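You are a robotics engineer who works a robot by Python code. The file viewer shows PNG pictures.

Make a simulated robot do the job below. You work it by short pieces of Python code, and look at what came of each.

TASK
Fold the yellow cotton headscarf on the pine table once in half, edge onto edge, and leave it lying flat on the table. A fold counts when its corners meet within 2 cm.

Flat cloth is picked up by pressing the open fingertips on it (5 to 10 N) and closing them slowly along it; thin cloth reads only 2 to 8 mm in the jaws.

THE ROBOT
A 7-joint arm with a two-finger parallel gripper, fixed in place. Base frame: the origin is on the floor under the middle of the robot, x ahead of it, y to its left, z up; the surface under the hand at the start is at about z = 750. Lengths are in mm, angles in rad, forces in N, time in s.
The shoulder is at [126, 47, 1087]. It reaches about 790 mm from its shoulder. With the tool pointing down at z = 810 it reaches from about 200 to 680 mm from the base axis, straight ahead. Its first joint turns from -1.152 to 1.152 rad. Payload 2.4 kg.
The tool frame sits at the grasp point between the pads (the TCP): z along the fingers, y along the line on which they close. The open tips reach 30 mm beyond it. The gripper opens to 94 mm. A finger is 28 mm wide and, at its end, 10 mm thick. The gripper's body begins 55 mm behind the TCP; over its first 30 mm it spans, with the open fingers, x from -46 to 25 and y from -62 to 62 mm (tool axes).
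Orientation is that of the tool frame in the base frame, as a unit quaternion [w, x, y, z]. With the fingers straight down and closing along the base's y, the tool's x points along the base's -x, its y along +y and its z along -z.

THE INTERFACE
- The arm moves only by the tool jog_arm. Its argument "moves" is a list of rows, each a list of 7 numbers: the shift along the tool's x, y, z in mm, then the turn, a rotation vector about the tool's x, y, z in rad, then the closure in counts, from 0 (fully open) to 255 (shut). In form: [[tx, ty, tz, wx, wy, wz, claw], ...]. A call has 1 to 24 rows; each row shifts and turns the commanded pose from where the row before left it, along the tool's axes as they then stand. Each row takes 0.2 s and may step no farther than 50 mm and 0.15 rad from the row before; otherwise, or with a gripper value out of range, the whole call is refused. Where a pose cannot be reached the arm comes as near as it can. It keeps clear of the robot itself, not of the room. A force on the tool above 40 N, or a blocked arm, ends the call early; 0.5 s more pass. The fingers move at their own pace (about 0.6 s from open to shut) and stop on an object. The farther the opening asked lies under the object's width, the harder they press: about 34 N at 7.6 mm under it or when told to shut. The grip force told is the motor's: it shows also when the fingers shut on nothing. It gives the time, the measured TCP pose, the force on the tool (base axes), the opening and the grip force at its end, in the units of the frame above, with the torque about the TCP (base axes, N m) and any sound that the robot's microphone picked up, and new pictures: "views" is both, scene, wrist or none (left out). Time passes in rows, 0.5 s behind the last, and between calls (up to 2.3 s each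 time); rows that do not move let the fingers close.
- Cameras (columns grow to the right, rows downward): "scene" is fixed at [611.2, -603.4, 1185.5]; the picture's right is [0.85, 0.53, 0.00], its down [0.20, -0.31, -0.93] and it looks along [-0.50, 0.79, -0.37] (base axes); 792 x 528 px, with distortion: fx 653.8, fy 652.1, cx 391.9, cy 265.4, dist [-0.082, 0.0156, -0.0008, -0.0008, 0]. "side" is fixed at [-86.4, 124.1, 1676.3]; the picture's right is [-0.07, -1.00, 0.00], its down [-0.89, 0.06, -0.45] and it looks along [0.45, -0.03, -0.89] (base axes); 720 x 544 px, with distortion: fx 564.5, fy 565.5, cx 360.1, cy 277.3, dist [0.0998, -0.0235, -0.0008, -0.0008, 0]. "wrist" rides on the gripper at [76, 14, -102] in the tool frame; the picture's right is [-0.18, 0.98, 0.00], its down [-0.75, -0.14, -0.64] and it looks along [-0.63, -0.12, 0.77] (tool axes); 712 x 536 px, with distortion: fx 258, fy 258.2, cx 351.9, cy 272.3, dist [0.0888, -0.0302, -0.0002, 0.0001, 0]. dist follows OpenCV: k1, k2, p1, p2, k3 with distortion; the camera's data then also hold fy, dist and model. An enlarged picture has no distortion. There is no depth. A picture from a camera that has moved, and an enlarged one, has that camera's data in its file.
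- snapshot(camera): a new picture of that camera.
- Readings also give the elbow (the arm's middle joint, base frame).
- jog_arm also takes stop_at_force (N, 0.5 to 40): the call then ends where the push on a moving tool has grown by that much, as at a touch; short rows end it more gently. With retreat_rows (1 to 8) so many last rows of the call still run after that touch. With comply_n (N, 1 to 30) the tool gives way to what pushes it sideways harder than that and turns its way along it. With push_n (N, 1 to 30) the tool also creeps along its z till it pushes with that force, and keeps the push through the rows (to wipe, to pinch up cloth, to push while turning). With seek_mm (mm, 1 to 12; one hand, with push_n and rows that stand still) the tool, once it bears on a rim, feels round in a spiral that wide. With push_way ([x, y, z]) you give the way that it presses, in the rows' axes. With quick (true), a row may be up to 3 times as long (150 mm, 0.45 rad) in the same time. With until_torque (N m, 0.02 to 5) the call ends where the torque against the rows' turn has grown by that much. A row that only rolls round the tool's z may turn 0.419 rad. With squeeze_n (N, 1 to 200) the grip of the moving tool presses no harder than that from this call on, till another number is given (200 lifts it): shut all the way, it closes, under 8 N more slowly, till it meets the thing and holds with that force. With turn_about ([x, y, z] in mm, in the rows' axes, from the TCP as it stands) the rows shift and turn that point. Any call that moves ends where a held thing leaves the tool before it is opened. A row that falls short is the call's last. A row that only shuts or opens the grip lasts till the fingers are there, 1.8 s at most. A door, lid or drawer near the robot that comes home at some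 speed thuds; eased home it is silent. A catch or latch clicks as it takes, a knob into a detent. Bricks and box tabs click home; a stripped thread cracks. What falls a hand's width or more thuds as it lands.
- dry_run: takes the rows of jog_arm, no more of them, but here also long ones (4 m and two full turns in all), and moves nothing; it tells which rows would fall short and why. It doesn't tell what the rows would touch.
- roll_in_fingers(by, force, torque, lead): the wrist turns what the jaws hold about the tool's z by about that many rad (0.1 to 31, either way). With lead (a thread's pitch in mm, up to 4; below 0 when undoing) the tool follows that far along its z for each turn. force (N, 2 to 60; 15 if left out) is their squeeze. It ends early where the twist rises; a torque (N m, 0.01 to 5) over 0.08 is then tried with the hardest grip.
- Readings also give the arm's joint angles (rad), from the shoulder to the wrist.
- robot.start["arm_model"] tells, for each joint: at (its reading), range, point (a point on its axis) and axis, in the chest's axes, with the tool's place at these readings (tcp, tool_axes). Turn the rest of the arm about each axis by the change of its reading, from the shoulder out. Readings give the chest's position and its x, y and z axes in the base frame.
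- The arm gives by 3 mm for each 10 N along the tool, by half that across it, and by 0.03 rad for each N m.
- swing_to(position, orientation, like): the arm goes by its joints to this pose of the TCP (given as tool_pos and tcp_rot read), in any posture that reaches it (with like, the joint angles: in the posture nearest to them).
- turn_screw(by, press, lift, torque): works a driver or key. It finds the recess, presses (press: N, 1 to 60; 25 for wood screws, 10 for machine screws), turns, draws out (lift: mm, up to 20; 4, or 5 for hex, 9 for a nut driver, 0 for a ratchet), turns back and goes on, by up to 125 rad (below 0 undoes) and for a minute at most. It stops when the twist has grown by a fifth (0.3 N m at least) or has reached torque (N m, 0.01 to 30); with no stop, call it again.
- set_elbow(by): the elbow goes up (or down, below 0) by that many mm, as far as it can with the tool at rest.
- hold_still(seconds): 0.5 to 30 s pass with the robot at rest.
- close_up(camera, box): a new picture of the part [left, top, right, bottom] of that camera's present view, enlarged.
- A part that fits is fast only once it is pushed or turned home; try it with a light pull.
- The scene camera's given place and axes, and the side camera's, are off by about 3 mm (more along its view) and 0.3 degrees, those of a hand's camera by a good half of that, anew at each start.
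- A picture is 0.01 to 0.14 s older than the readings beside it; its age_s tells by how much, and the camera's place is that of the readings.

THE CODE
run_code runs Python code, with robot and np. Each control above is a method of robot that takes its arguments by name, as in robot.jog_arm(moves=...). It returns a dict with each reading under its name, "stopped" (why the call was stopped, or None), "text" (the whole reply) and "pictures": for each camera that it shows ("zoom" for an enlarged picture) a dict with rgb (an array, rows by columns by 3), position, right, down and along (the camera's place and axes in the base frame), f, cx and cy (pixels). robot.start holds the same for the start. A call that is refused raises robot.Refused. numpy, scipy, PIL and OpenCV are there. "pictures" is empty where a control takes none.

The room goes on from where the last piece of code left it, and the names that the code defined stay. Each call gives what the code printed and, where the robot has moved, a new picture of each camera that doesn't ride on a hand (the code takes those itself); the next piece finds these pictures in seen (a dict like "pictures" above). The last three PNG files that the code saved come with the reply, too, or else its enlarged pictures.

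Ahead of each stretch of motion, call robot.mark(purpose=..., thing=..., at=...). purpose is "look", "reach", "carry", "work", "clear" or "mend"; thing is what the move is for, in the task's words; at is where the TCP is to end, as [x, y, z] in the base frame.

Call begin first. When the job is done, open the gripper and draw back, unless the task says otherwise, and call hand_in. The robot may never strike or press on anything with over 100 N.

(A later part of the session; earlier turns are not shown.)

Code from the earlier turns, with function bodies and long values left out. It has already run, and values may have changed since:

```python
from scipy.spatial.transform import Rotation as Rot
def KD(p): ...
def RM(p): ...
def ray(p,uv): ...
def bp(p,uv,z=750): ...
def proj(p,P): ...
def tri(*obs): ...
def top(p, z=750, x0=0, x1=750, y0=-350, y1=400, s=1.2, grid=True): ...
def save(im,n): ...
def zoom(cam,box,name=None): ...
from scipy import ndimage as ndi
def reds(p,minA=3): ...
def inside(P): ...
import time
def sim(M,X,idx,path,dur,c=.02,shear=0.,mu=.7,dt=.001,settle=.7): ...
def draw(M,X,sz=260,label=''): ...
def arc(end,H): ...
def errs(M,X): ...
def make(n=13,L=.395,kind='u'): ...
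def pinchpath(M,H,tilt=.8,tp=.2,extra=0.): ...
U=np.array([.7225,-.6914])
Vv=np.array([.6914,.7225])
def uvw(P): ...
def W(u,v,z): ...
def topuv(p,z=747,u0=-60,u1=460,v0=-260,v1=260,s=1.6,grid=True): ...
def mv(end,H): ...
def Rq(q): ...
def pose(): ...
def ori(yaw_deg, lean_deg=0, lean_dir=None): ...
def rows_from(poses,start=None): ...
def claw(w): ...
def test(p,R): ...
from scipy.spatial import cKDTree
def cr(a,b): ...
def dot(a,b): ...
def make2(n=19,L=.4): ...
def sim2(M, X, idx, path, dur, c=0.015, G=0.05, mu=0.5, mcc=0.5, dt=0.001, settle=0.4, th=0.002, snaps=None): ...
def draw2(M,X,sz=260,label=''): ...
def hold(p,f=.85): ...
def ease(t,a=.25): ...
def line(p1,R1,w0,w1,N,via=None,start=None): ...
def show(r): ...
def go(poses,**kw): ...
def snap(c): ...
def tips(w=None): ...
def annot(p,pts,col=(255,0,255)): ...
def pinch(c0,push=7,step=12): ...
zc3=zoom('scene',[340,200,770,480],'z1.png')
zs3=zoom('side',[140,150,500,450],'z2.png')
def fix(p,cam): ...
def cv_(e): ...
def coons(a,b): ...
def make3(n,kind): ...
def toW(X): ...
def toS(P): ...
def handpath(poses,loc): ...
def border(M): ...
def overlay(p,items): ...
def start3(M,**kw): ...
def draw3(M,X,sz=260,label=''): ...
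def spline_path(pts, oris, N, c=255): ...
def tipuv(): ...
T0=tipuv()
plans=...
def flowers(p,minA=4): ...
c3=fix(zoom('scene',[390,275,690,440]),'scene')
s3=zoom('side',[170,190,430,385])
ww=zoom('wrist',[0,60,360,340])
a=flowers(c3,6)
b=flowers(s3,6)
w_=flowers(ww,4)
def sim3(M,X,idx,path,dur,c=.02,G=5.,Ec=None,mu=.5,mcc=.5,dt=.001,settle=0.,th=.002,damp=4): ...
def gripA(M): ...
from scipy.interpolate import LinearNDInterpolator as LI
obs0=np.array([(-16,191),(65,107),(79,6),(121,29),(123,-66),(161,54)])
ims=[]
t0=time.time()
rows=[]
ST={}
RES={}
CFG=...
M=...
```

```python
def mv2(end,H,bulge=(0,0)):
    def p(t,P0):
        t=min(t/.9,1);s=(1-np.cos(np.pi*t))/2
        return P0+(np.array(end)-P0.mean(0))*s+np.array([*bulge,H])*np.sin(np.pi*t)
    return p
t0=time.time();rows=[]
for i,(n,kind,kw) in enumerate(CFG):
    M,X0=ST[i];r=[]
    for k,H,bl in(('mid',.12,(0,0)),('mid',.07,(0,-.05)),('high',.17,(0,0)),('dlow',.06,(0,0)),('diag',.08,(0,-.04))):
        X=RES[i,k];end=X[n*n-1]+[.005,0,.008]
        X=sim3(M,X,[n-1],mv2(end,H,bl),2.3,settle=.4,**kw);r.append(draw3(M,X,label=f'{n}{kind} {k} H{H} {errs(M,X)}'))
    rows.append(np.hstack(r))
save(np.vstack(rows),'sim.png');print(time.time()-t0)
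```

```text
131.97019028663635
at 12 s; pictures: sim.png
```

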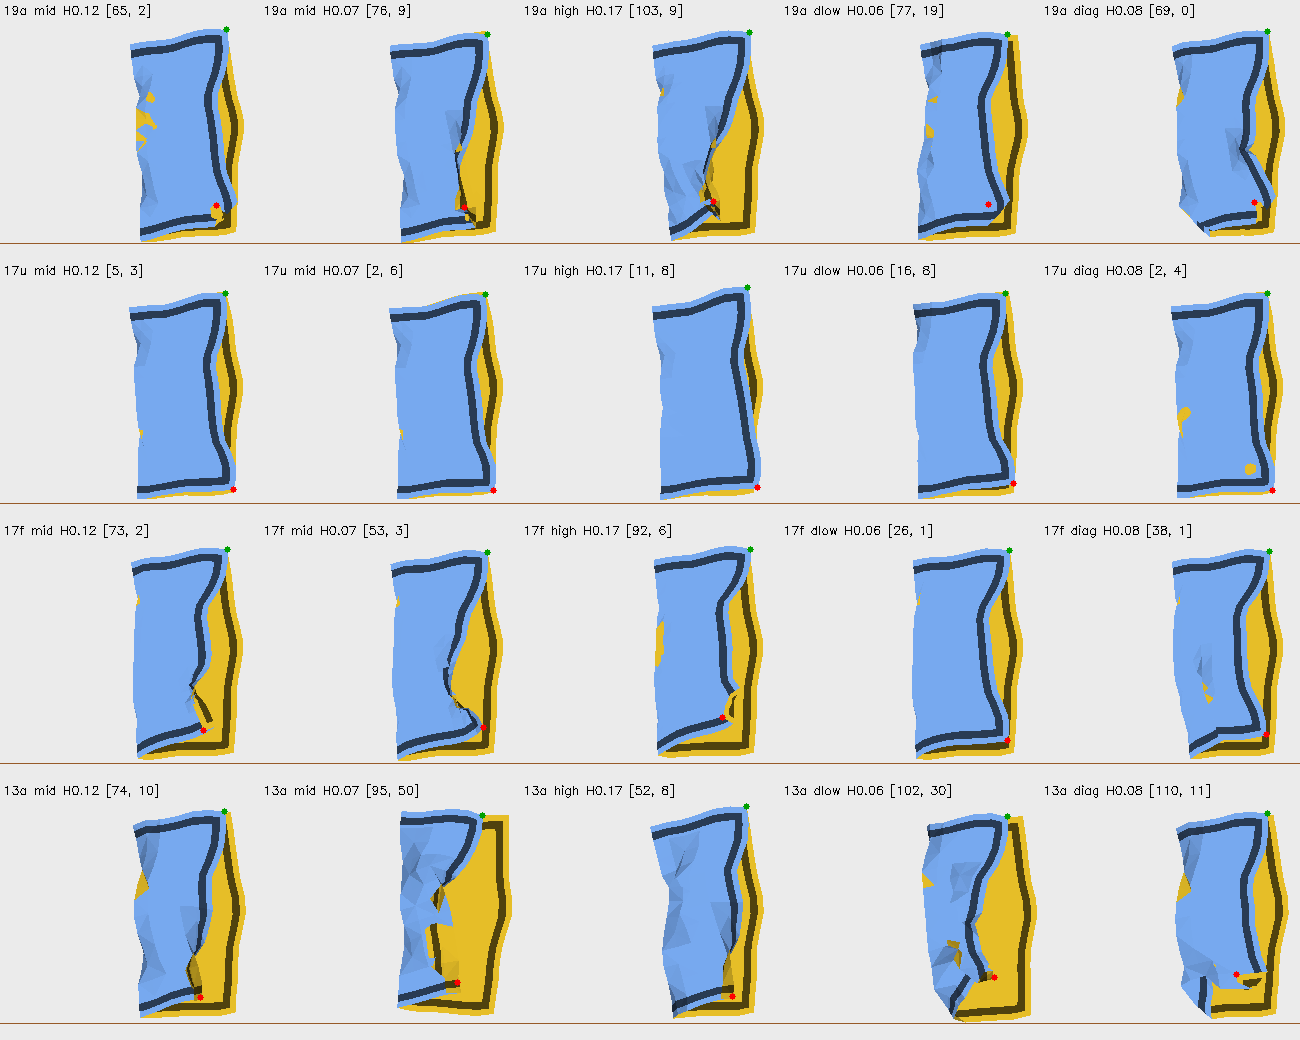

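```python
t0=time.time();rows=[]
dg=U-Vv
plans2={'a':([T0,(215,-85,158),(315,-130,110),(360,-188,8)],ori(0,45,dg)),
 'b':([T0,(215,-85,158),(325,-110,85),(360,-188,8)],ori(0,45,dg)),
 'c':([T0,(215,-85,158),(315,-130,110),(360,-188,8)],ori(-25,45,U-2*Vv)),
 'd':([T0,(215,-105,130),(320,-135,70),(360,-188,8)],ori(0,45,dg)),
 'e':([T0,(215,-105,150),(330,-110,60),(360,-188,8)],ori(0,45,dg))}
for i,(n,kind,kw) in enumerate(CFG):
    M,X0=ST[i];idx,loc=gripA(M);r=[]
    for k,(pl,Re) in plans2.items():
        PP=spline_path(pl,[pose()[1],Re],13)
        X=sim3(M,X0,idx,handpath([(*pose(),255)]+PP+[PP[-1]],loc),2.8,settle=.4,**kw);RES[i,k]=X;r.append(draw3(M,X,label=f'{n}{kind} {k} {errs(M,X)}'))
    rows.append(np.hstack(r))
save(np.vstack(rows),'sim.png');print(time.time()-t0)
```

```text
94.13308238983154
at 12 s; pictures: sim.png
```

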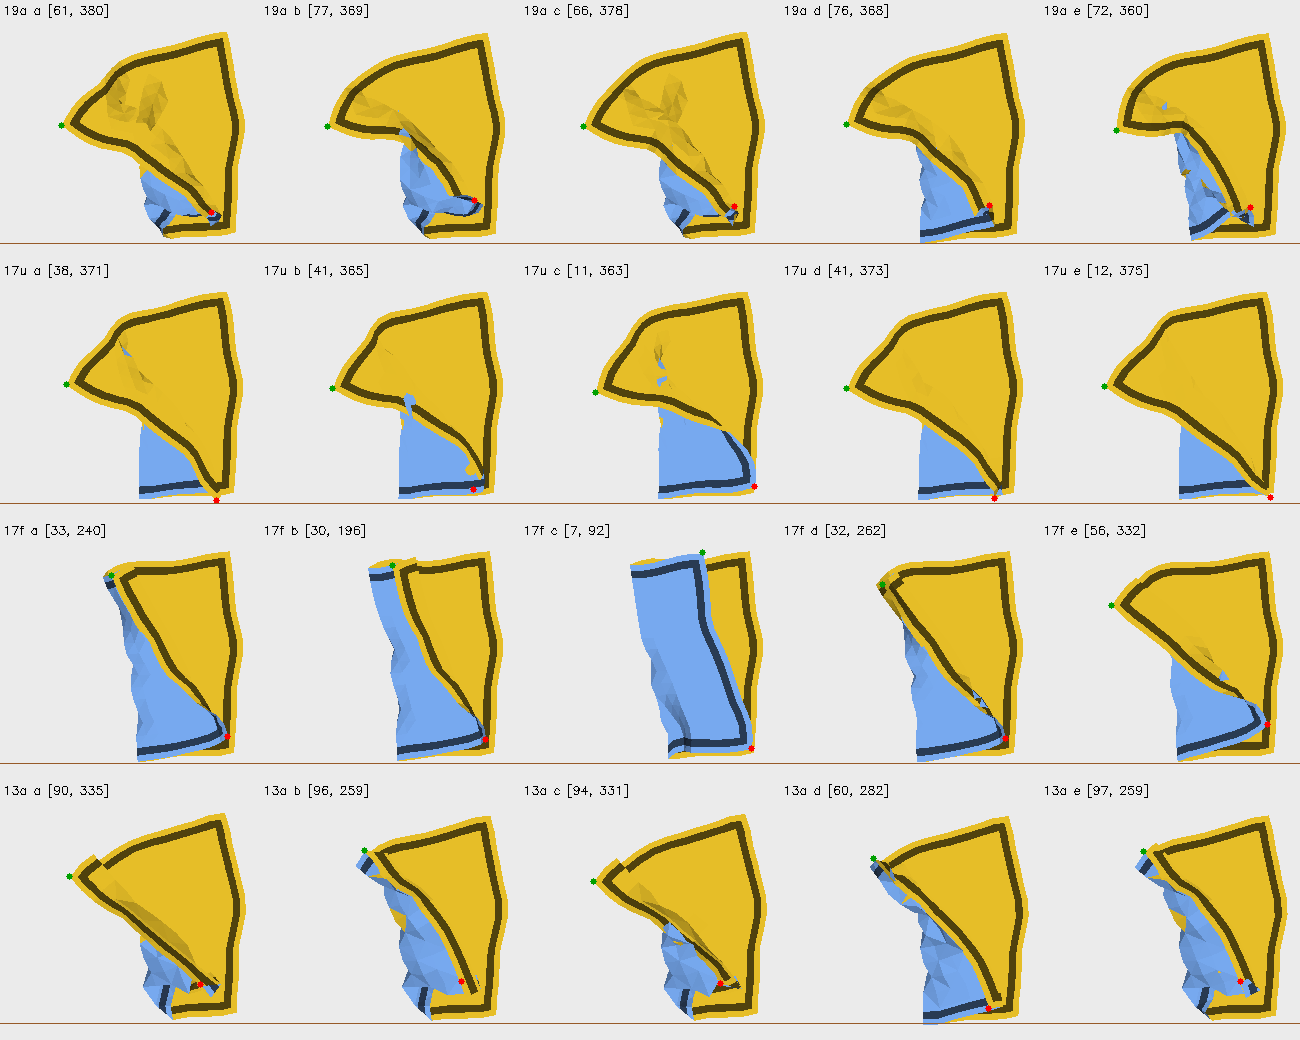

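```python
Rend=ori(-25,45,U-2*Vv)
from scipy.spatial.transform import Slerp
Rmid=Slerp([0,1],Rot.concatenate([pose()[1],Rend]))(.47)
P2=spline_path([T0,(165,-108,138),(228,-90,150)],[pose()[1],Rmid],8)
print(np.abs(np.array(rows_from(P2))).max(0))
P3=spline_path([(228,-90,150),(315,-130,108),(360,-188,12)],[Rmid,Rend],9)
d=robot.dry_run(moves=rows_from(P2+P3));print(d['text'])
if 'every row' in d['text']:
    L2=[(*pose(),255)]+P2+[P2[-1]]*2
    r=go(P2);print(tipuv())
    zc4=zoom('scene',[370,200,770,480],'z1.png');zs4=zoom('side',[140,150,500,450],'z2.png');w4=snap('wrist');save(w4['rgb'],'w.png')
```

```text
[7.59657916e+00 1.94177905e+01 1.31405976e+01 3.95824684e-02
 4.50679291e-02 1.12364055e-01 2.55000000e+02]
every row is in reach
{'stopped': None, 'time': 14.4, 'tool_pos': [326.6, 68.6, 926.0], 'ft_force': [-0.4, 0.2, -0.3], 'wrist_torque': [-0.02, -0.01, 0.01], 'grip_width': 2.1, 'grip_force': 34.1, 'joint angles': [0.77, -1.054, 0.531, 2.374, -1.93, -0.508, 1.796]}
[227.76151283 -90.66088659 149.31428012]
at 15 s; pictures: scene, side, z1.png, z2.png, w.png
```

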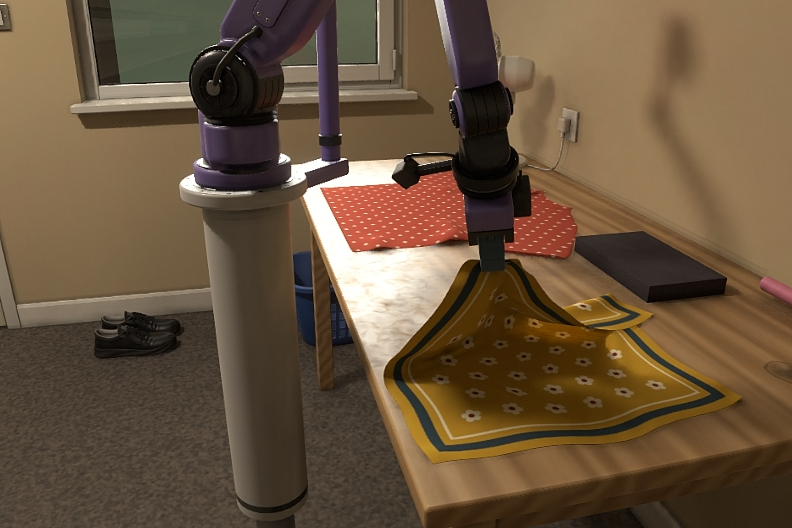

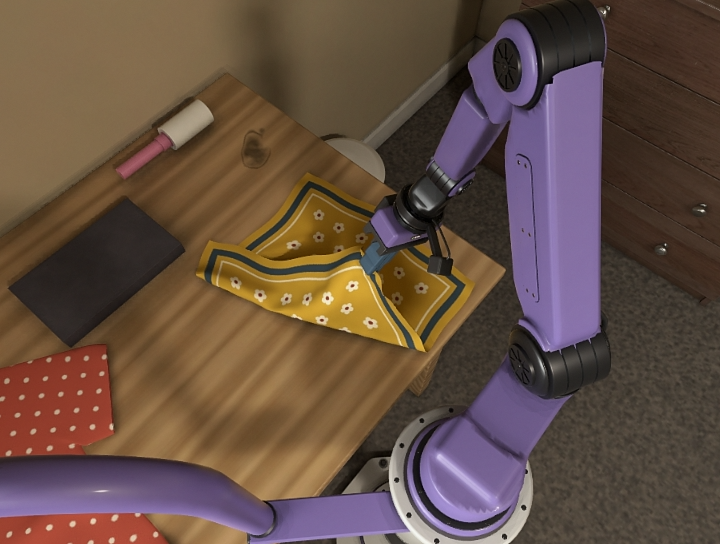

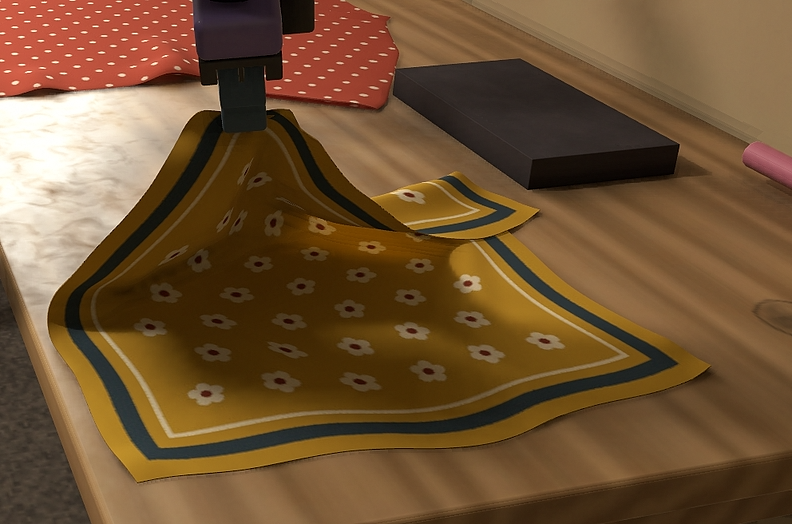

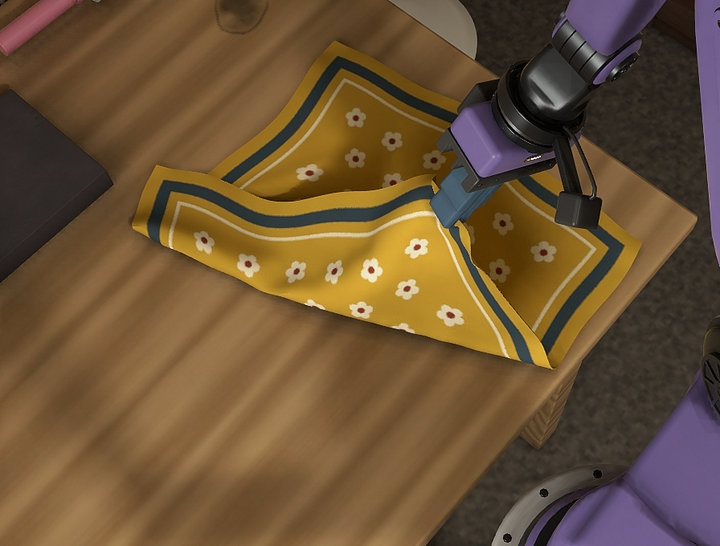

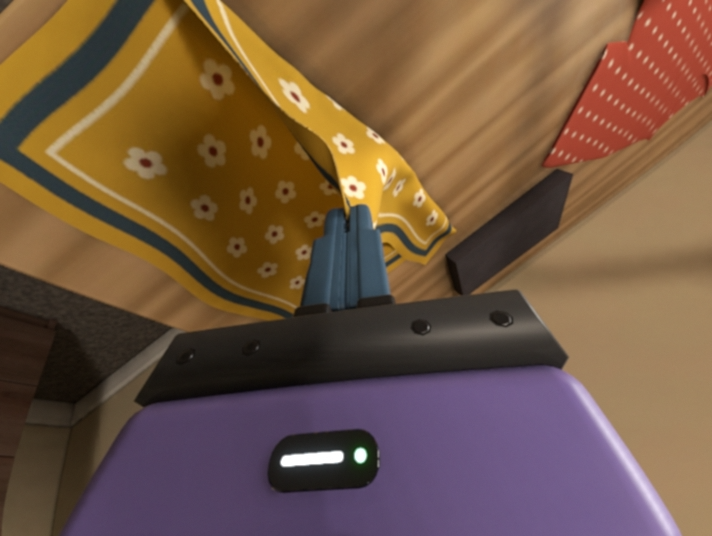

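```python
save(np.hstack([topuv(zc4,747,-30,460,-260,280,1.4),topuv(zs4,751,-30,460,-260,280,1.4)]),'t1.png')
c4=fix(zc4,'scene')
for nme,a_,b_ in(('B',(544,209),(157,165)),('creaseB',(456,171),(133,229))):
    T,e=tri((c4,a_),(zs4,b_));print(nme,uvw(T).round(0),T[2].round(0),e)
t0=time.time();ims=[];ST2={}
def run2(n,kind,kw):
    M=make3(n,kind);X0=start3(M,**kw);idx,loc=gripA(M)
    X=sim3(M,X0,idx,handpath(L2,loc),2.,**kw);return M,X0,X
CF=[(17,k,dict(c=c,Ec=Ec,mu=.35,mcc=.5)) for k in 'fa' for c,Ec in((.017,.3),(.024,.3),(.02,1.),(.03,.15))]
for j in range(0,8,4):
    items=[]
    for i,col in zip(range(j,j+4),((255,0,0),(0,255,0),(0,120,255),(255,255,255))):
        M,X0,X=run2(*CF[i]);ST2[i]=(M,X);items.append((M,X,col));n=M['n'];print(CF[i],((X0-M['R'])[n-1]*1000).round(0),(X[n-1]*1000).round(0))
    ims.append(np.hstack([overlay(c4,items)[80:500],overlay(zs4,items)[:420]]))
save(np.vstack(ims),'sim.png');print(time.time()-t0)
```

```text
B [142. 222.] 755.0 [0.8, 0.8]
creaseB [ 73. 180.] 764.0 [0.3, 0.3]
(17, 'f', {'c': 0.017, 'Ec': 0.3, 'mu': 0.35, 'mcc': 0.5}) [ -1. -17.   0.] [122. 199.   0.]
(17, 'f', {'c': 0.024, 'Ec': 0.3, 'mu': 0.35, 'mcc': 0.5}) [ -1. -17.   0.] [125. 212.   0.]
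(17, 'f', {'c': 0.02, 'Ec': 1.0, 'mu': 0.35, 'mcc': 0.5}) [ -1. -12.   0.] [121. 210.   0.]
(17, 'f', {'c': 0.03, 'Ec': 0.15, 'mu': 0.35, 'mcc': 0.5}) [ -1. -19.   0.] [ -8. 136.   2.]
(17, 'a', {'c': 0.017, 'Ec': 0.3, 'mu': 0.35, 'mcc': 0.5}) [ -2. -15.   0.] [ 74. 181.   2.]
(17, 'a', {'c': 0.024, 'Ec': 0.3, 'mu': 0.35, 'mcc': 0.5}) [ -2. -15.   0.] [ -9. 157.  20.]
(17, 'a', {'c': 0.02, 'Ec': 1.0, 'mu': 0.35, 'mcc': 0.5}) [ -2. -12.   0.] [118. 205.   0.]
(17, 'a', {'c': 0.03, 'Ec': 0.15, 'mu': 0.35, 'mcc': 0.5}) [ -1. -17.   0.] [-12. 141.   2.]
46.39307641983032
at 15 s; pictures: t1.png, sim.png
```

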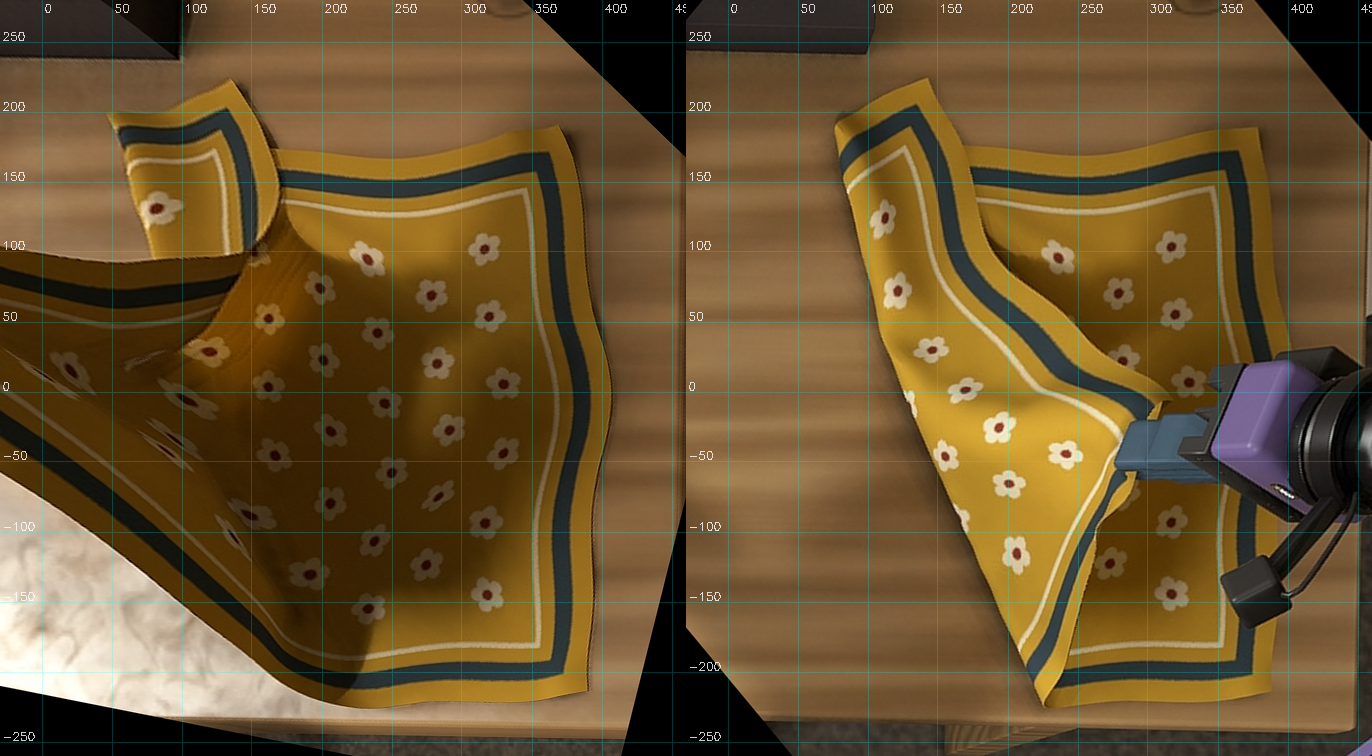

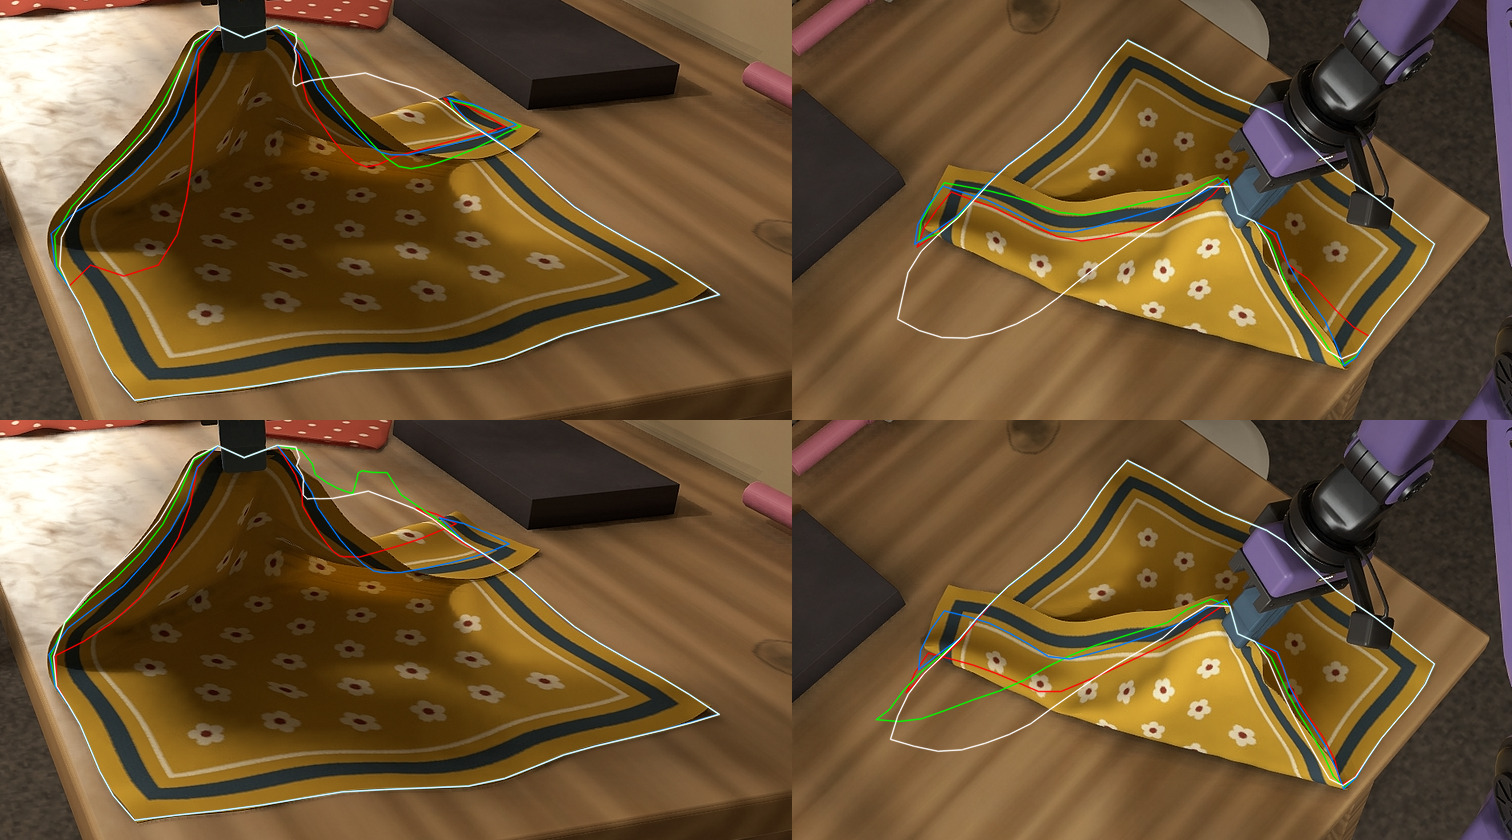

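```python
t0=time.time();ims=[];ST3={}
CF=[(17,'f',dict(c=.024,Ec=.6,mu=.35,mcc=.5)),(17,'f',dict(c=.02,Ec=3,mu=.3,mcc=.4)),(13,'f',dict(c=.02,Ec=.6,mu=.35,mcc=.5)),(13,'a',dict(c=.022,Ec=1.,mu=.35,mcc=.5)),
    (17,'u',dict(c=.024,Ec=1,mu=.35,mcc=.5)),(21,'f',dict(c=.024,Ec=.6,mu=.35,mcc=.5)),(17,'a',dict(c=.025,Ec=1.5,mu=.35,mcc=.5)),(11,'f',dict(c=.02,Ec=.6,mu=.35,mcc=.5))]
for j in range(0,8,4):
    items=[]
    for i,col in zip(range(j,j+4),((255,0,0),(0,255,0),(0,120,255),(255,255,255))):
        M,X0,X=run2(*CF[i]);ST3[i]=(M,X);items.append((M,X,col));n=M['n'];print(CF[i],((X0-M['R'])[n-1]*1000).round(0),(X[n-1]*1000).round(0))
    ims.append(np.hstack([overlay(c4,items)[80:500],overlay(zs4,items)[:420]]))
save(np.vstack(ims),'ov.png');print(time.time()-t0)
```

```text
(17, 'f', {'c': 0.024, 'Ec': 0.6, 'mu': 0.35, 'mcc': 0.5}) [ -1. -13.   0.] [154. 221.   0.]
(17, 'f', {'c': 0.02, 'Ec': 3, 'mu': 0.3, 'mcc': 0.4}) [-2. -9.  0.] [160. 220.   0.]
(13, 'f', {'c': 0.02, 'Ec': 0.6, 'mu': 0.35, 'mcc': 0.5}) [-0. -9.  0.] [ 12. 166.   3.]
(13, 'a', {'c': 0.022, 'Ec': 1.0, 'mu': 0.35, 'mcc': 0.5}) [-1. -7.  0.] [107. 200.   0.]
(17, 'u', {'c': 0.024, 'Ec': 1, 'mu': 0.35, 'mcc': 0.5}) [ -3. -18.   0.] [-14. 157.  19.]
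(21, 'f', {'c': 0.024, 'Ec': 0.6, 'mu': 0.35, 'mcc': 0.5}) [-1. -9.  0.] [161. 225.   0.]
(17, 'a', {'c': 0.025, 'Ec': 1.5, 'mu': 0.35, 'mcc': 0.5}) [ -2. -11.   0.] [139. 220.   0.]
(11, 'f', {'c': 0.02, 'Ec': 0.6, 'mu': 0.35, 'mcc': 0.5}) [ 0. -0.  0.] [-15. 186.   6.]
57.00089478492737
at 15 s; pictures: ov.png
```

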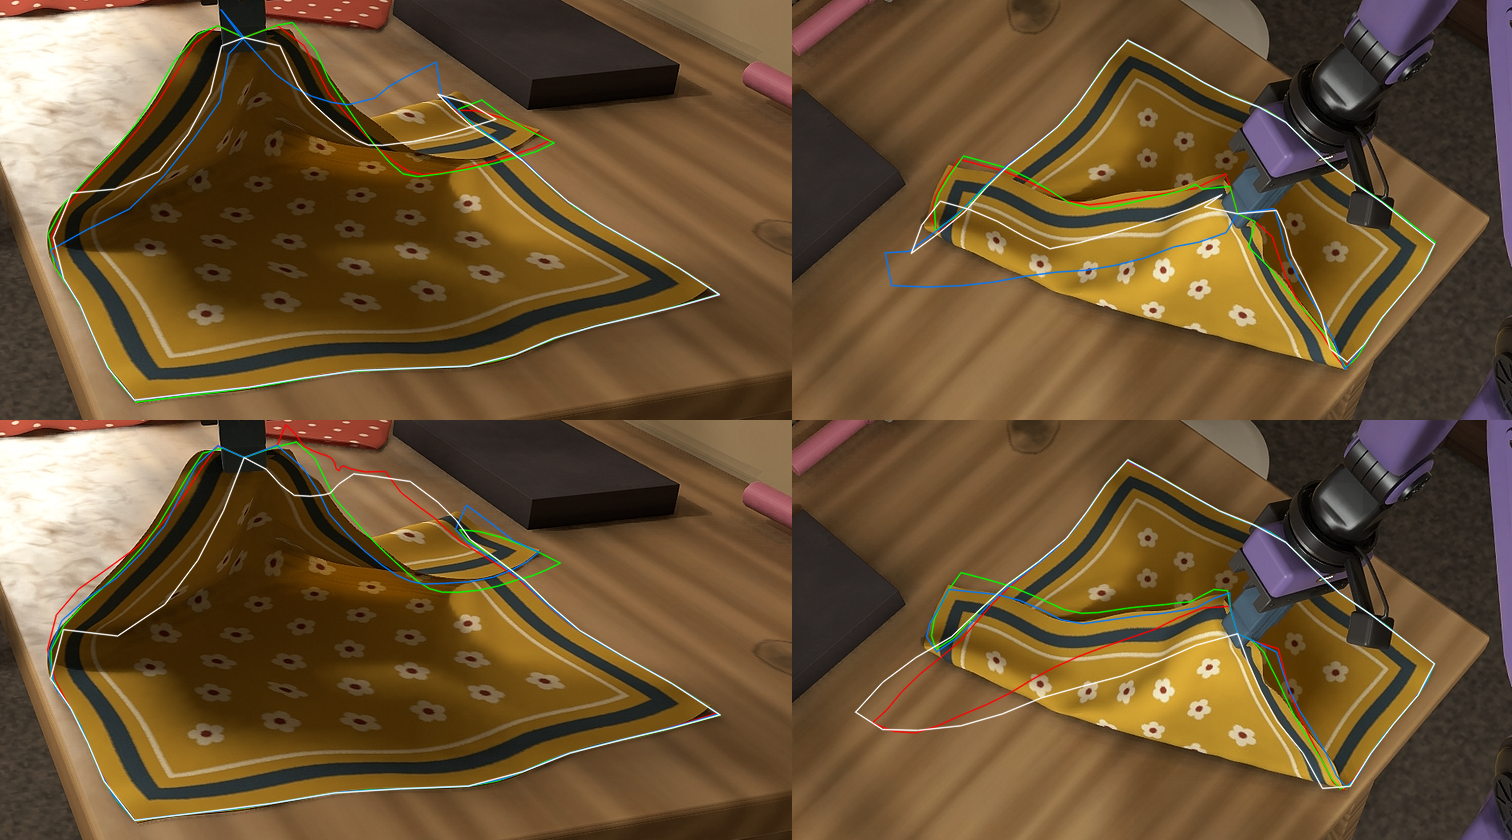

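```python
T1=tipuv();R1=pose()[1];E=(364,-190,8)
plans3={'nom':[T1,(315,-130,108),E],'out':[T1,(290,-165,115),E],'in':[T1,(335,-85,85),E],'inlow':[T1,(290,-50,90),(355,-90,35),E],'far':[T1,(350,-120,105),E]}
t0=time.time();rows=[]
for i in(0,1,5,6):
    M,X0=ST3[i];n,kind,kw=CF[i];idx,loc=gripA(M);r=[]
    for k,pl in plans3.items():
        PP=spline_path(pl,[R1,Rend],10)
        X=sim3(M,X0,idx,handpath([(*pose(),255)]+PP+[PP[-1]],loc),2.2,settle=.4,**kw);RES[i,k]=X;r.append(draw3(M,X,label=f'{n}{kind} {k} {errs(M,X)}'))
    rows.append(np.hstack(r))
save(np.vstack(rows),'sim.png');print(time.time()-t0)
```

```text
81.48499202728271
at 15 s; pictures: sim.png
```

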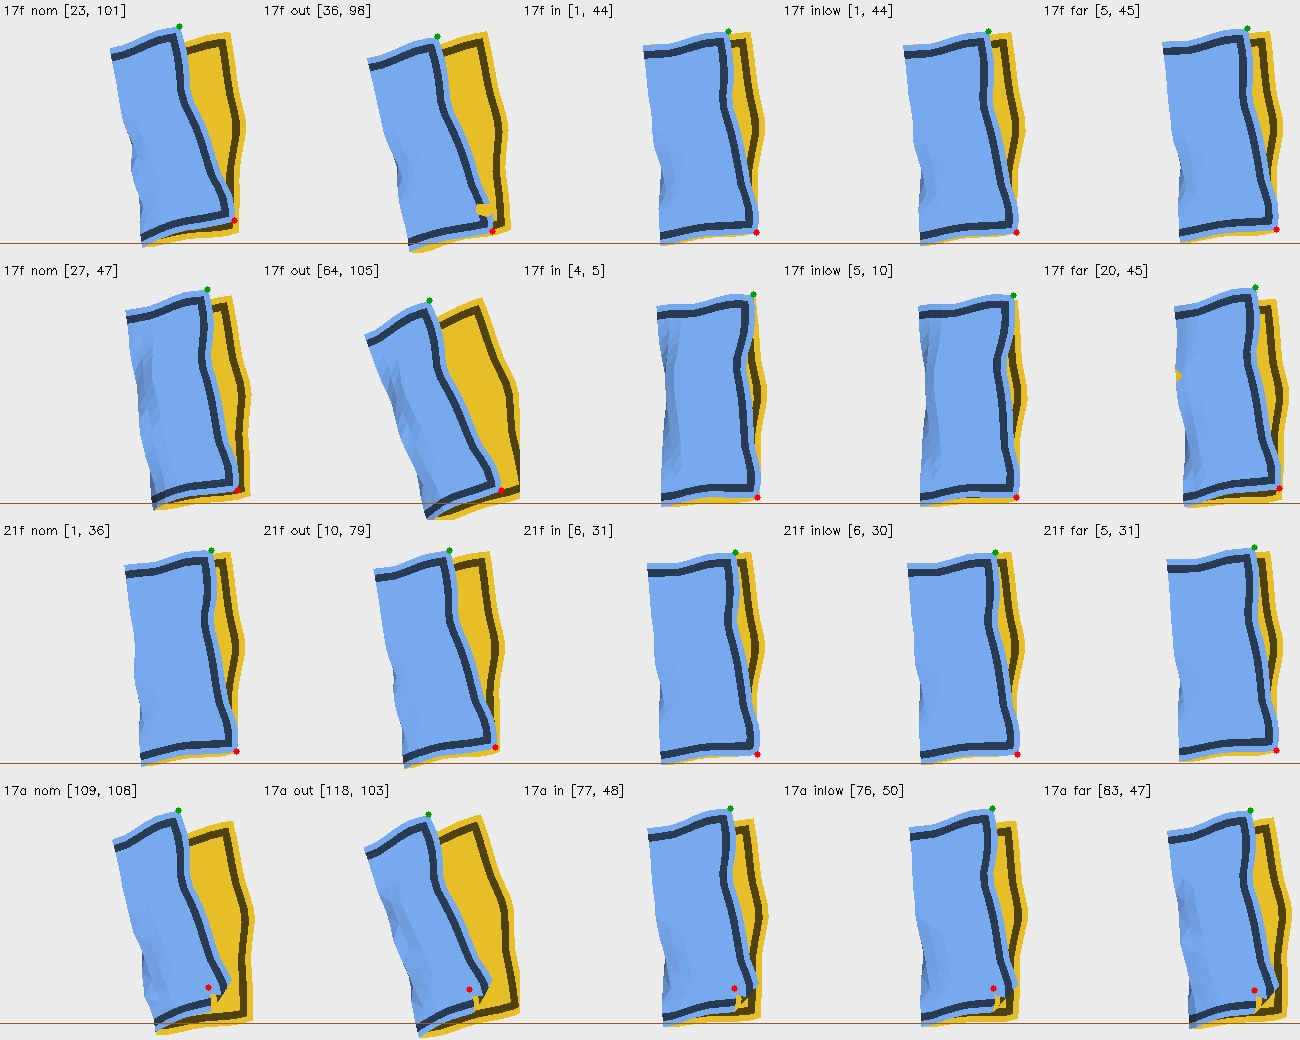

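```python
plans3={'p1':[T1,(330,-80,95),(380,-100,45),E],'p2':[T1,(320,-50,95),(385,-60,45),(382,-140,25),E],'p3':[T1,(330,-90,115),(385,-120,70),E],
 'p4':[T1,(320,-20,95),(375,-10,45),(378,-110,25),E],'p5':[T1,(330,-90,95),(395,-130,40),(385,-180,25),E]}
t0=time.time();rows=[]
for i in(0,1,5,6):
    M,X0=ST3[i];n,kind,kw=CF[i];idx,loc=gripA(M);r=[]
    for k,pl in plans3.items():
        PP=spline_path(pl,[R1,Rend],12)
        X=sim3(M,X0,idx,handpath([(*pose(),255)]+PP+[PP[-1]],loc),2.6,settle=.4,**kw);RES[i,k]=X;r.append(draw3(M,X,label=f'{n}{kind} {k} {errs(M,X)} z{int(X[:,2].max()*1000)}'))
    rows.append(np.hstack(r))
save(np.vstack(rows),'sim.png');print(time.time()-t0)
```

```text
115.98644781112671
at 15 s; pictures: sim.png
```

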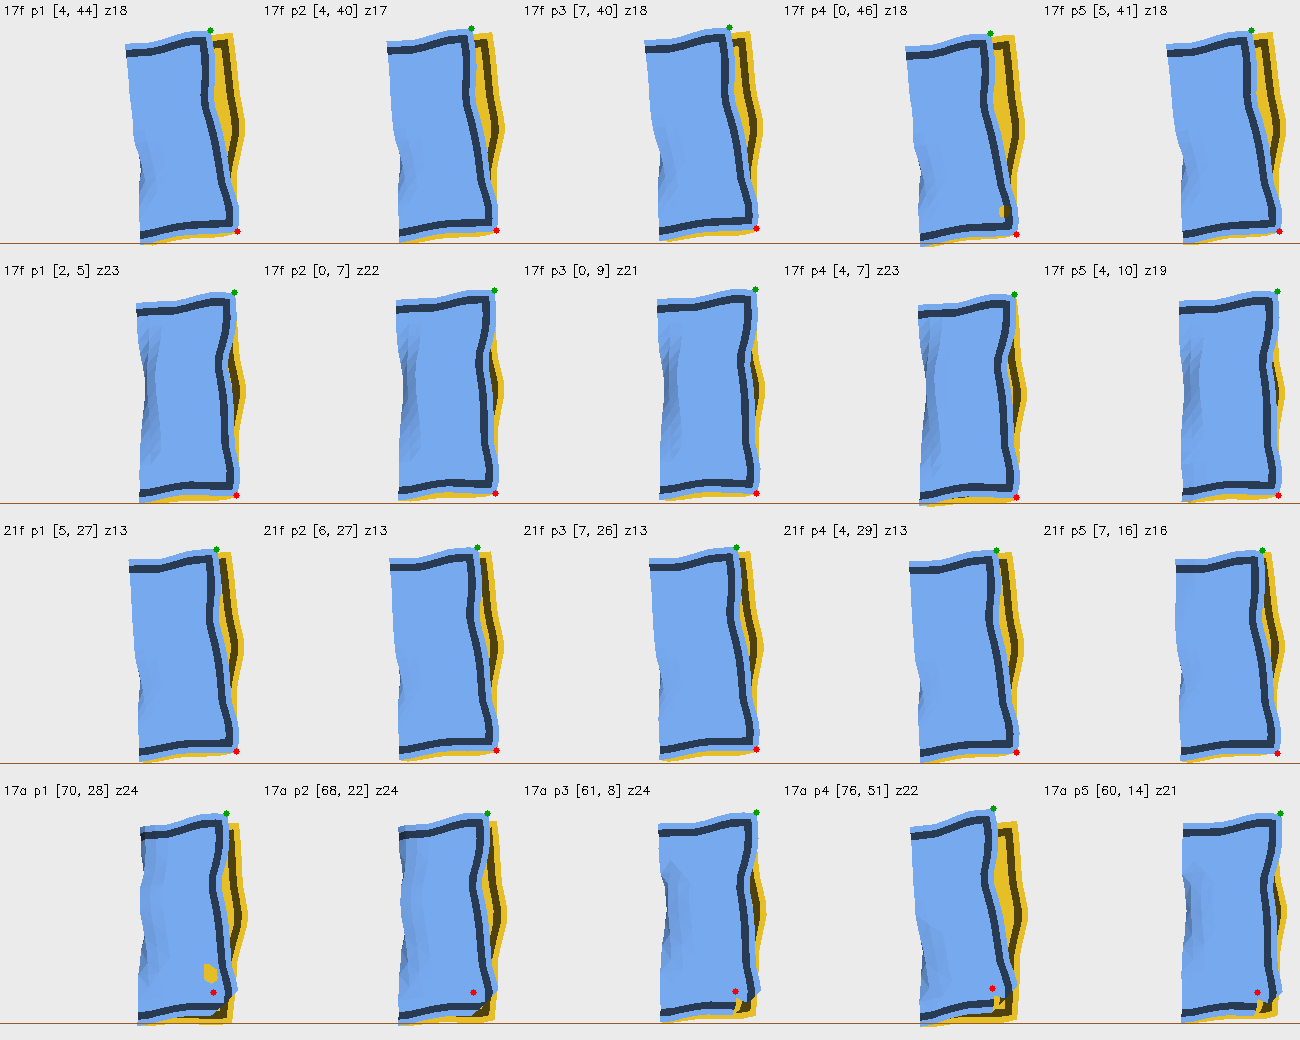

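```python
R2=Slerp([0,1],Rot.concatenate([R1,Rend]))(.7)
P3=spline_path([T1,(315,-90,116),(368,-110,68)],[R1,R2],8)
print(np.abs(np.array(rows_from(P3))).max(0))
d=robot.dry_run(moves=rows_from(P3));print(d['text'])
def look(tag='t1.png',u0=100,u1=470):
    global zcN,zsN,wN
    zcN=zoom('scene',[400,250,790,500]);zsN=zoom('side',[200,140,520,400]);wN=snap('wrist')
    save(np.hstack([topuv(zcN,747,u0,u1,-270,260,1.6),topuv(zsN,751,u0,u1,-270,260,1.6)]),tag)
    save(zcN['rgb'],'z1.png');save(wN['rgb'],'w.png')
if 'every row' in d['text']:
    L3=[(*pose(),255)]+P3+[P3[-1]]*2
    r=go(P3);print(tipuv());look()
```

```text
[9.93068292e+00 2.59038127e+01 3.07778951e+00 3.16016984e-02
 3.53572985e-02 8.89244191e-02 2.55000000e+02]
every row is in reach
{'stopped': None, 'time': 16.8, 'tool_pos': [408.3, -47.8, 839.8], 'ft_force': [-0.7, 0.3, -1.3], 'wrist_torque': [-0.01, 0.01, 0.02], 'grip_width': 2.1, 'grip_force': 34.1, 'joint angles': [0.934, -0.719, 1.004, 2.026, -1.765, -0.728, 1.745]}
[ 367.18110317 -110.02597637   67.14580976]
at 17 s; pictures: scene, side, t1.png, z1.png, w.png
```

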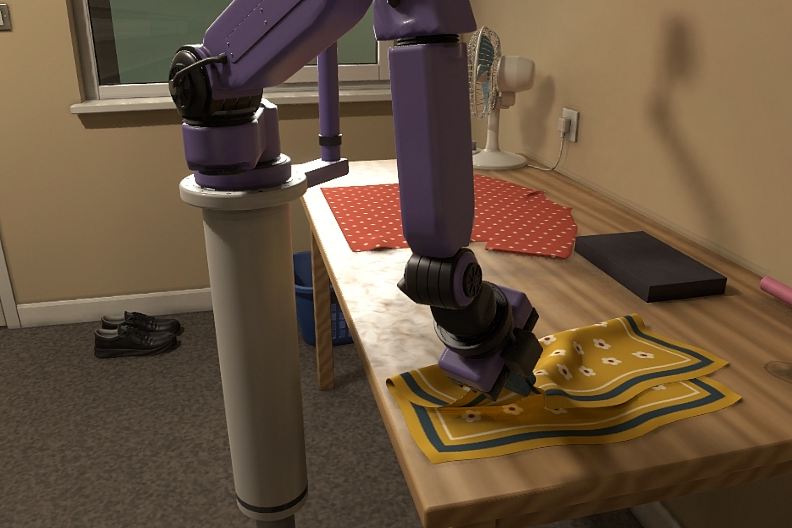

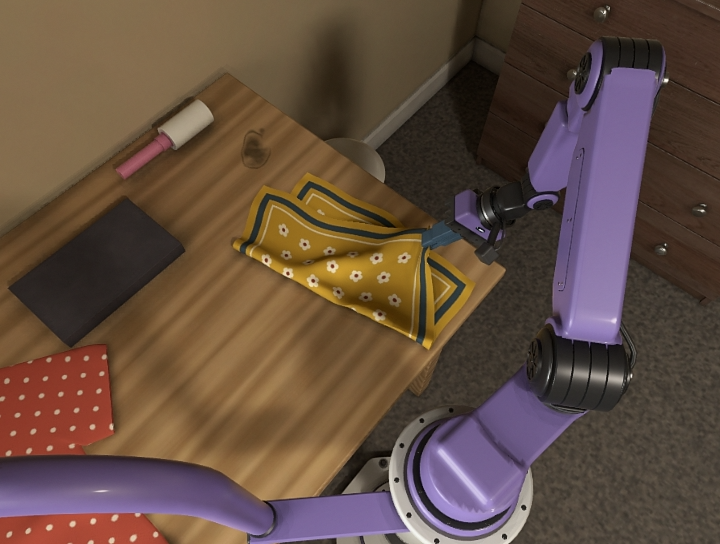

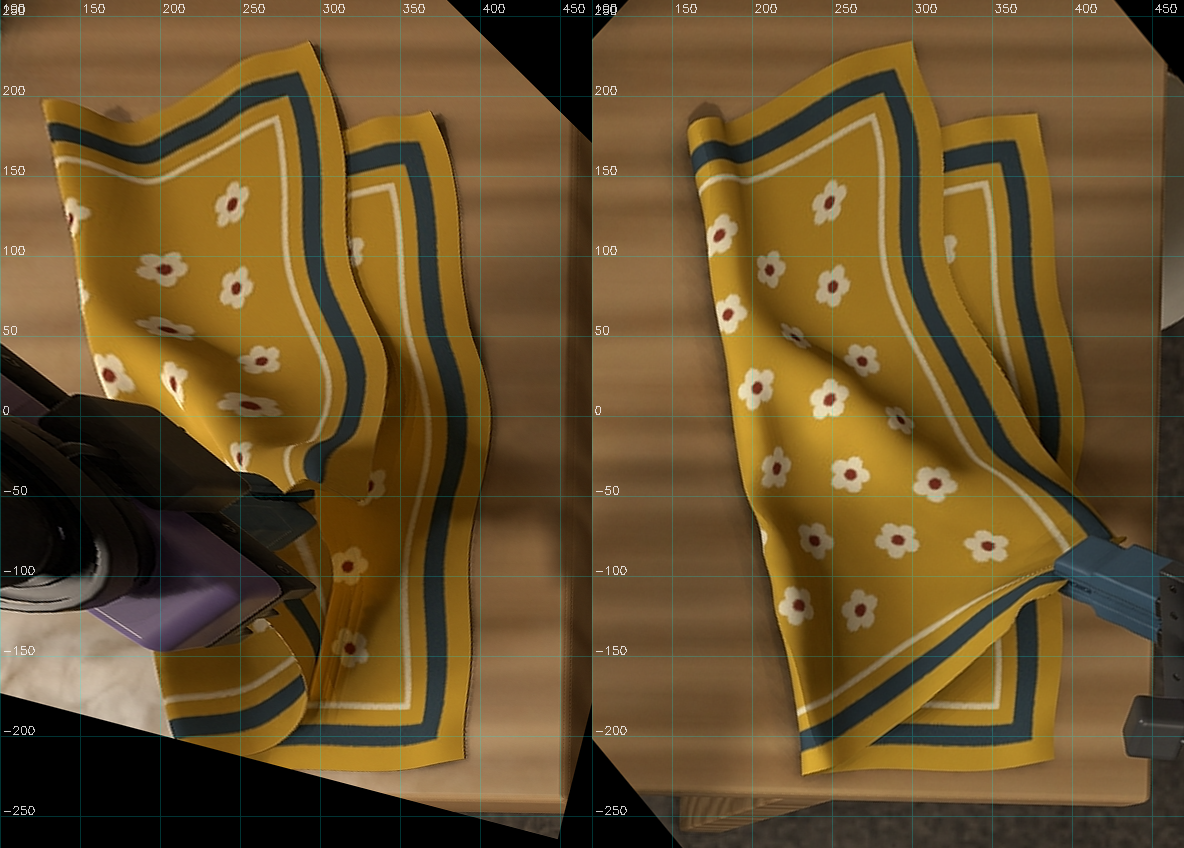

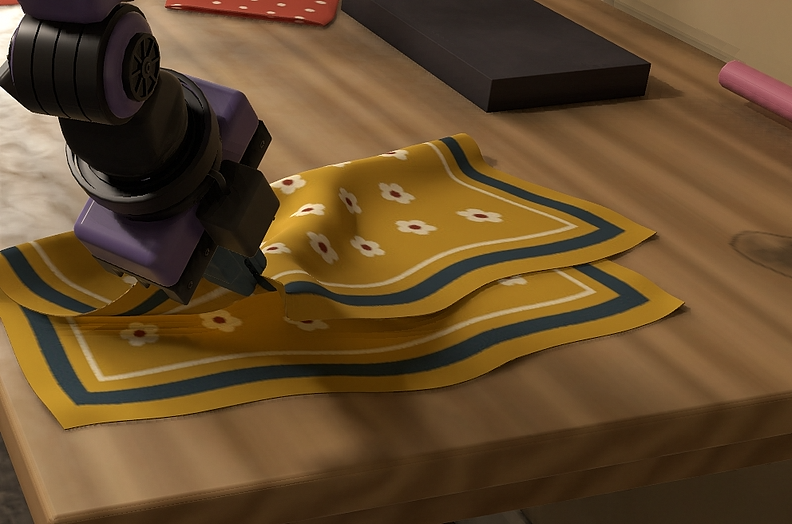

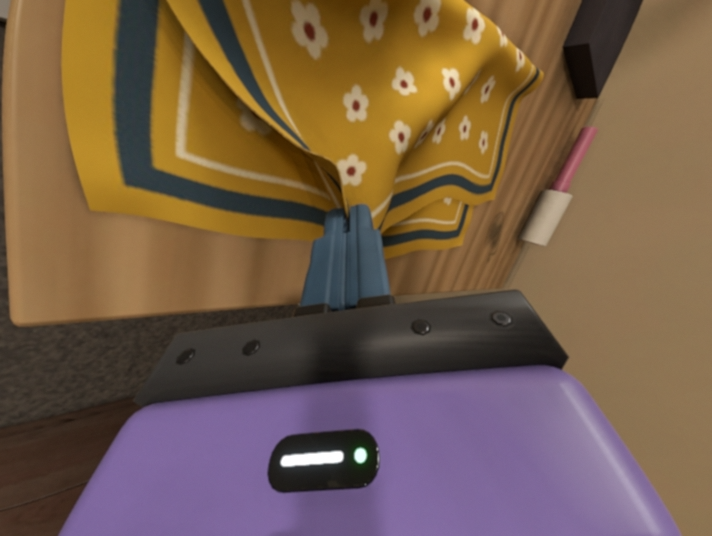

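```python
zc5,zs5=zcN,zsN;c5=fix(zc5,'scene')
t0=time.time();ST4={};items=[]
CF+= [(21,'f',dict(c=.021,Ec=.4,mu=.4,mcc=.5)),(21,'a',dict(c=.025,Ec=1.,mu=.4,mcc=.5)),(21,'f',dict(c=.024,Ec=.4,mu=.5,mcc=.6))]
for i in(8,9,10):
    M,X0,X=run2(*CF[i]);ST3[i]=(M,X);print(i,(X[M['n']-1]*1000).round(0))
ims=[]
for grp in((0,1,5,6),(8,9,10)):
    items=[]
    for i,col in zip(grp,((255,0,0),(0,255,0),(0,120,255),(255,255,255))):
        M,X0=ST3[i];n,kind,kw=CF[i];idx,loc=gripA(M)
        X=sim3(M,X0,idx,handpath(L3,loc),2.,**kw);ST4[i]=(M,X);items.append((M,X,col));print(CF[i],(X[n-1]*1000).round(0),(X[-1]*1000).round(0))
    ims.append(np.hstack([overlay(c5,items)[60:480],overlay(zs5,items)[50:470]]))
save(np.vstack(ims),'ov.png');print(time.time()-t0)
```

```text
8 [155. 222.   0.]
9 [166. 219.   0.]
10 [150. 223.   0.]
(17, 'f', {'c': 0.024, 'Ec': 0.6, 'mu': 0.35, 'mcc': 0.5}) [262. 230.   0.] [379. 189.   0.]
(17, 'f', {'c': 0.02, 'Ec': 3, 'mu': 0.3, 'mcc': 0.4}) [304. 241.   0.] [379. 189.   0.]
(21, 'f', {'c': 0.024, 'Ec': 0.6, 'mu': 0.35, 'mcc': 0.5}) [286. 230.   0.] [379. 189.   0.]
(17, 'a', {'c': 0.025, 'Ec': 1.5, 'mu': 0.35, 'mcc': 0.5}) [305. 238.   0.] [379. 189.   0.]
(21, 'f', {'c': 0.021, 'Ec': 0.4, 'mu': 0.4, 'mcc': 0.5}) [250. 223.   0.] [379. 189.   0.]
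(21, 'a', {'c': 0.025, 'Ec': 1.0, 'mu': 0.4, 'mcc': 0.5}) [319. 238.   0.] [379. 189.   0.]
(21, 'f', {'c': 0.024, 'Ec': 0.4, 'mu': 0.5, 'mcc': 0.6}) [248. 222.   0.] [379. 189.   0.]
41.937196493148804
at 17 s; pictures: ov.png
```

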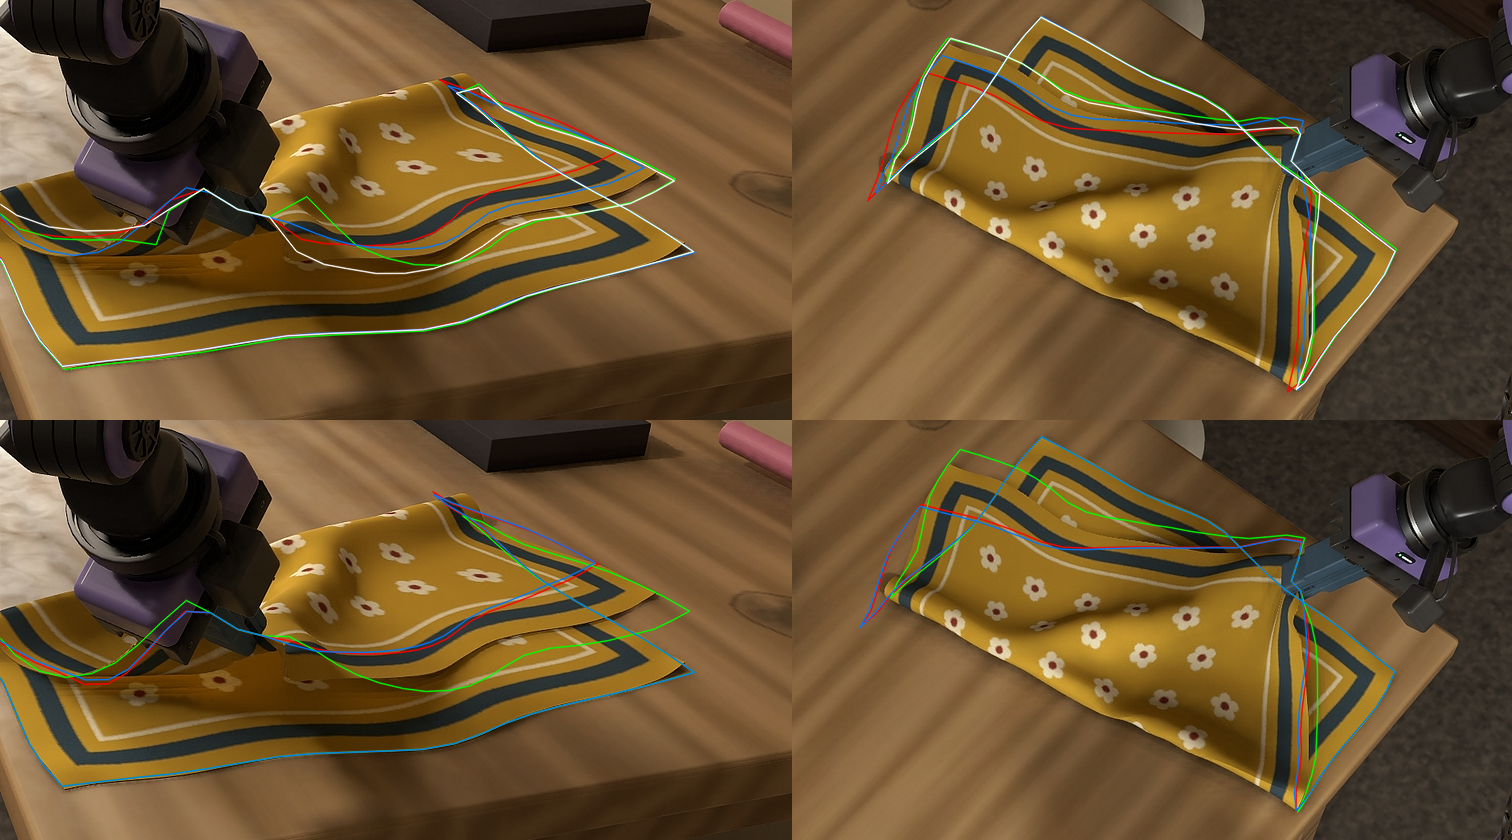

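```python
T2=tipuv();R2=pose()[1]
plans4={'d':[T2,(367,-155,35),E],'o1':[T2,(378,-160,45),(376,-186,24),E],'o2':[T2,(392,-155,45),(390,-188,28),E],'o3':[T2,(410,-140,45),(400,-180,28),E],'o4':[T2,(372,-165,62),(370,-200,35),E]}
t0=time.time();rows=[]
for i in(1,5,6,9):
    M,X0=ST4[i];n,kind,kw=CF[i];idx,loc=gripA(M);r=[]
    for k,pl in plans4.items():
        PP=spline_path(pl,[R2,Rend],8)
        X=sim3(M,X0,idx,handpath([(*pose(),255)]+PP+[PP[-1]]*2,loc),2.,settle=.4,**kw);RES[i,k]=X;r.append(draw3(M,X,label=f'{n}{kind} {k} {errs(M,X)} z{int(X[:,2].max()*1000)}'))
    rows.append(np.hstack(r))
save(np.vstack(rows),'sim.png');print(time.time()-t0)
```

```text
161.0475311279297
at 17 s; pictures: sim.png
```

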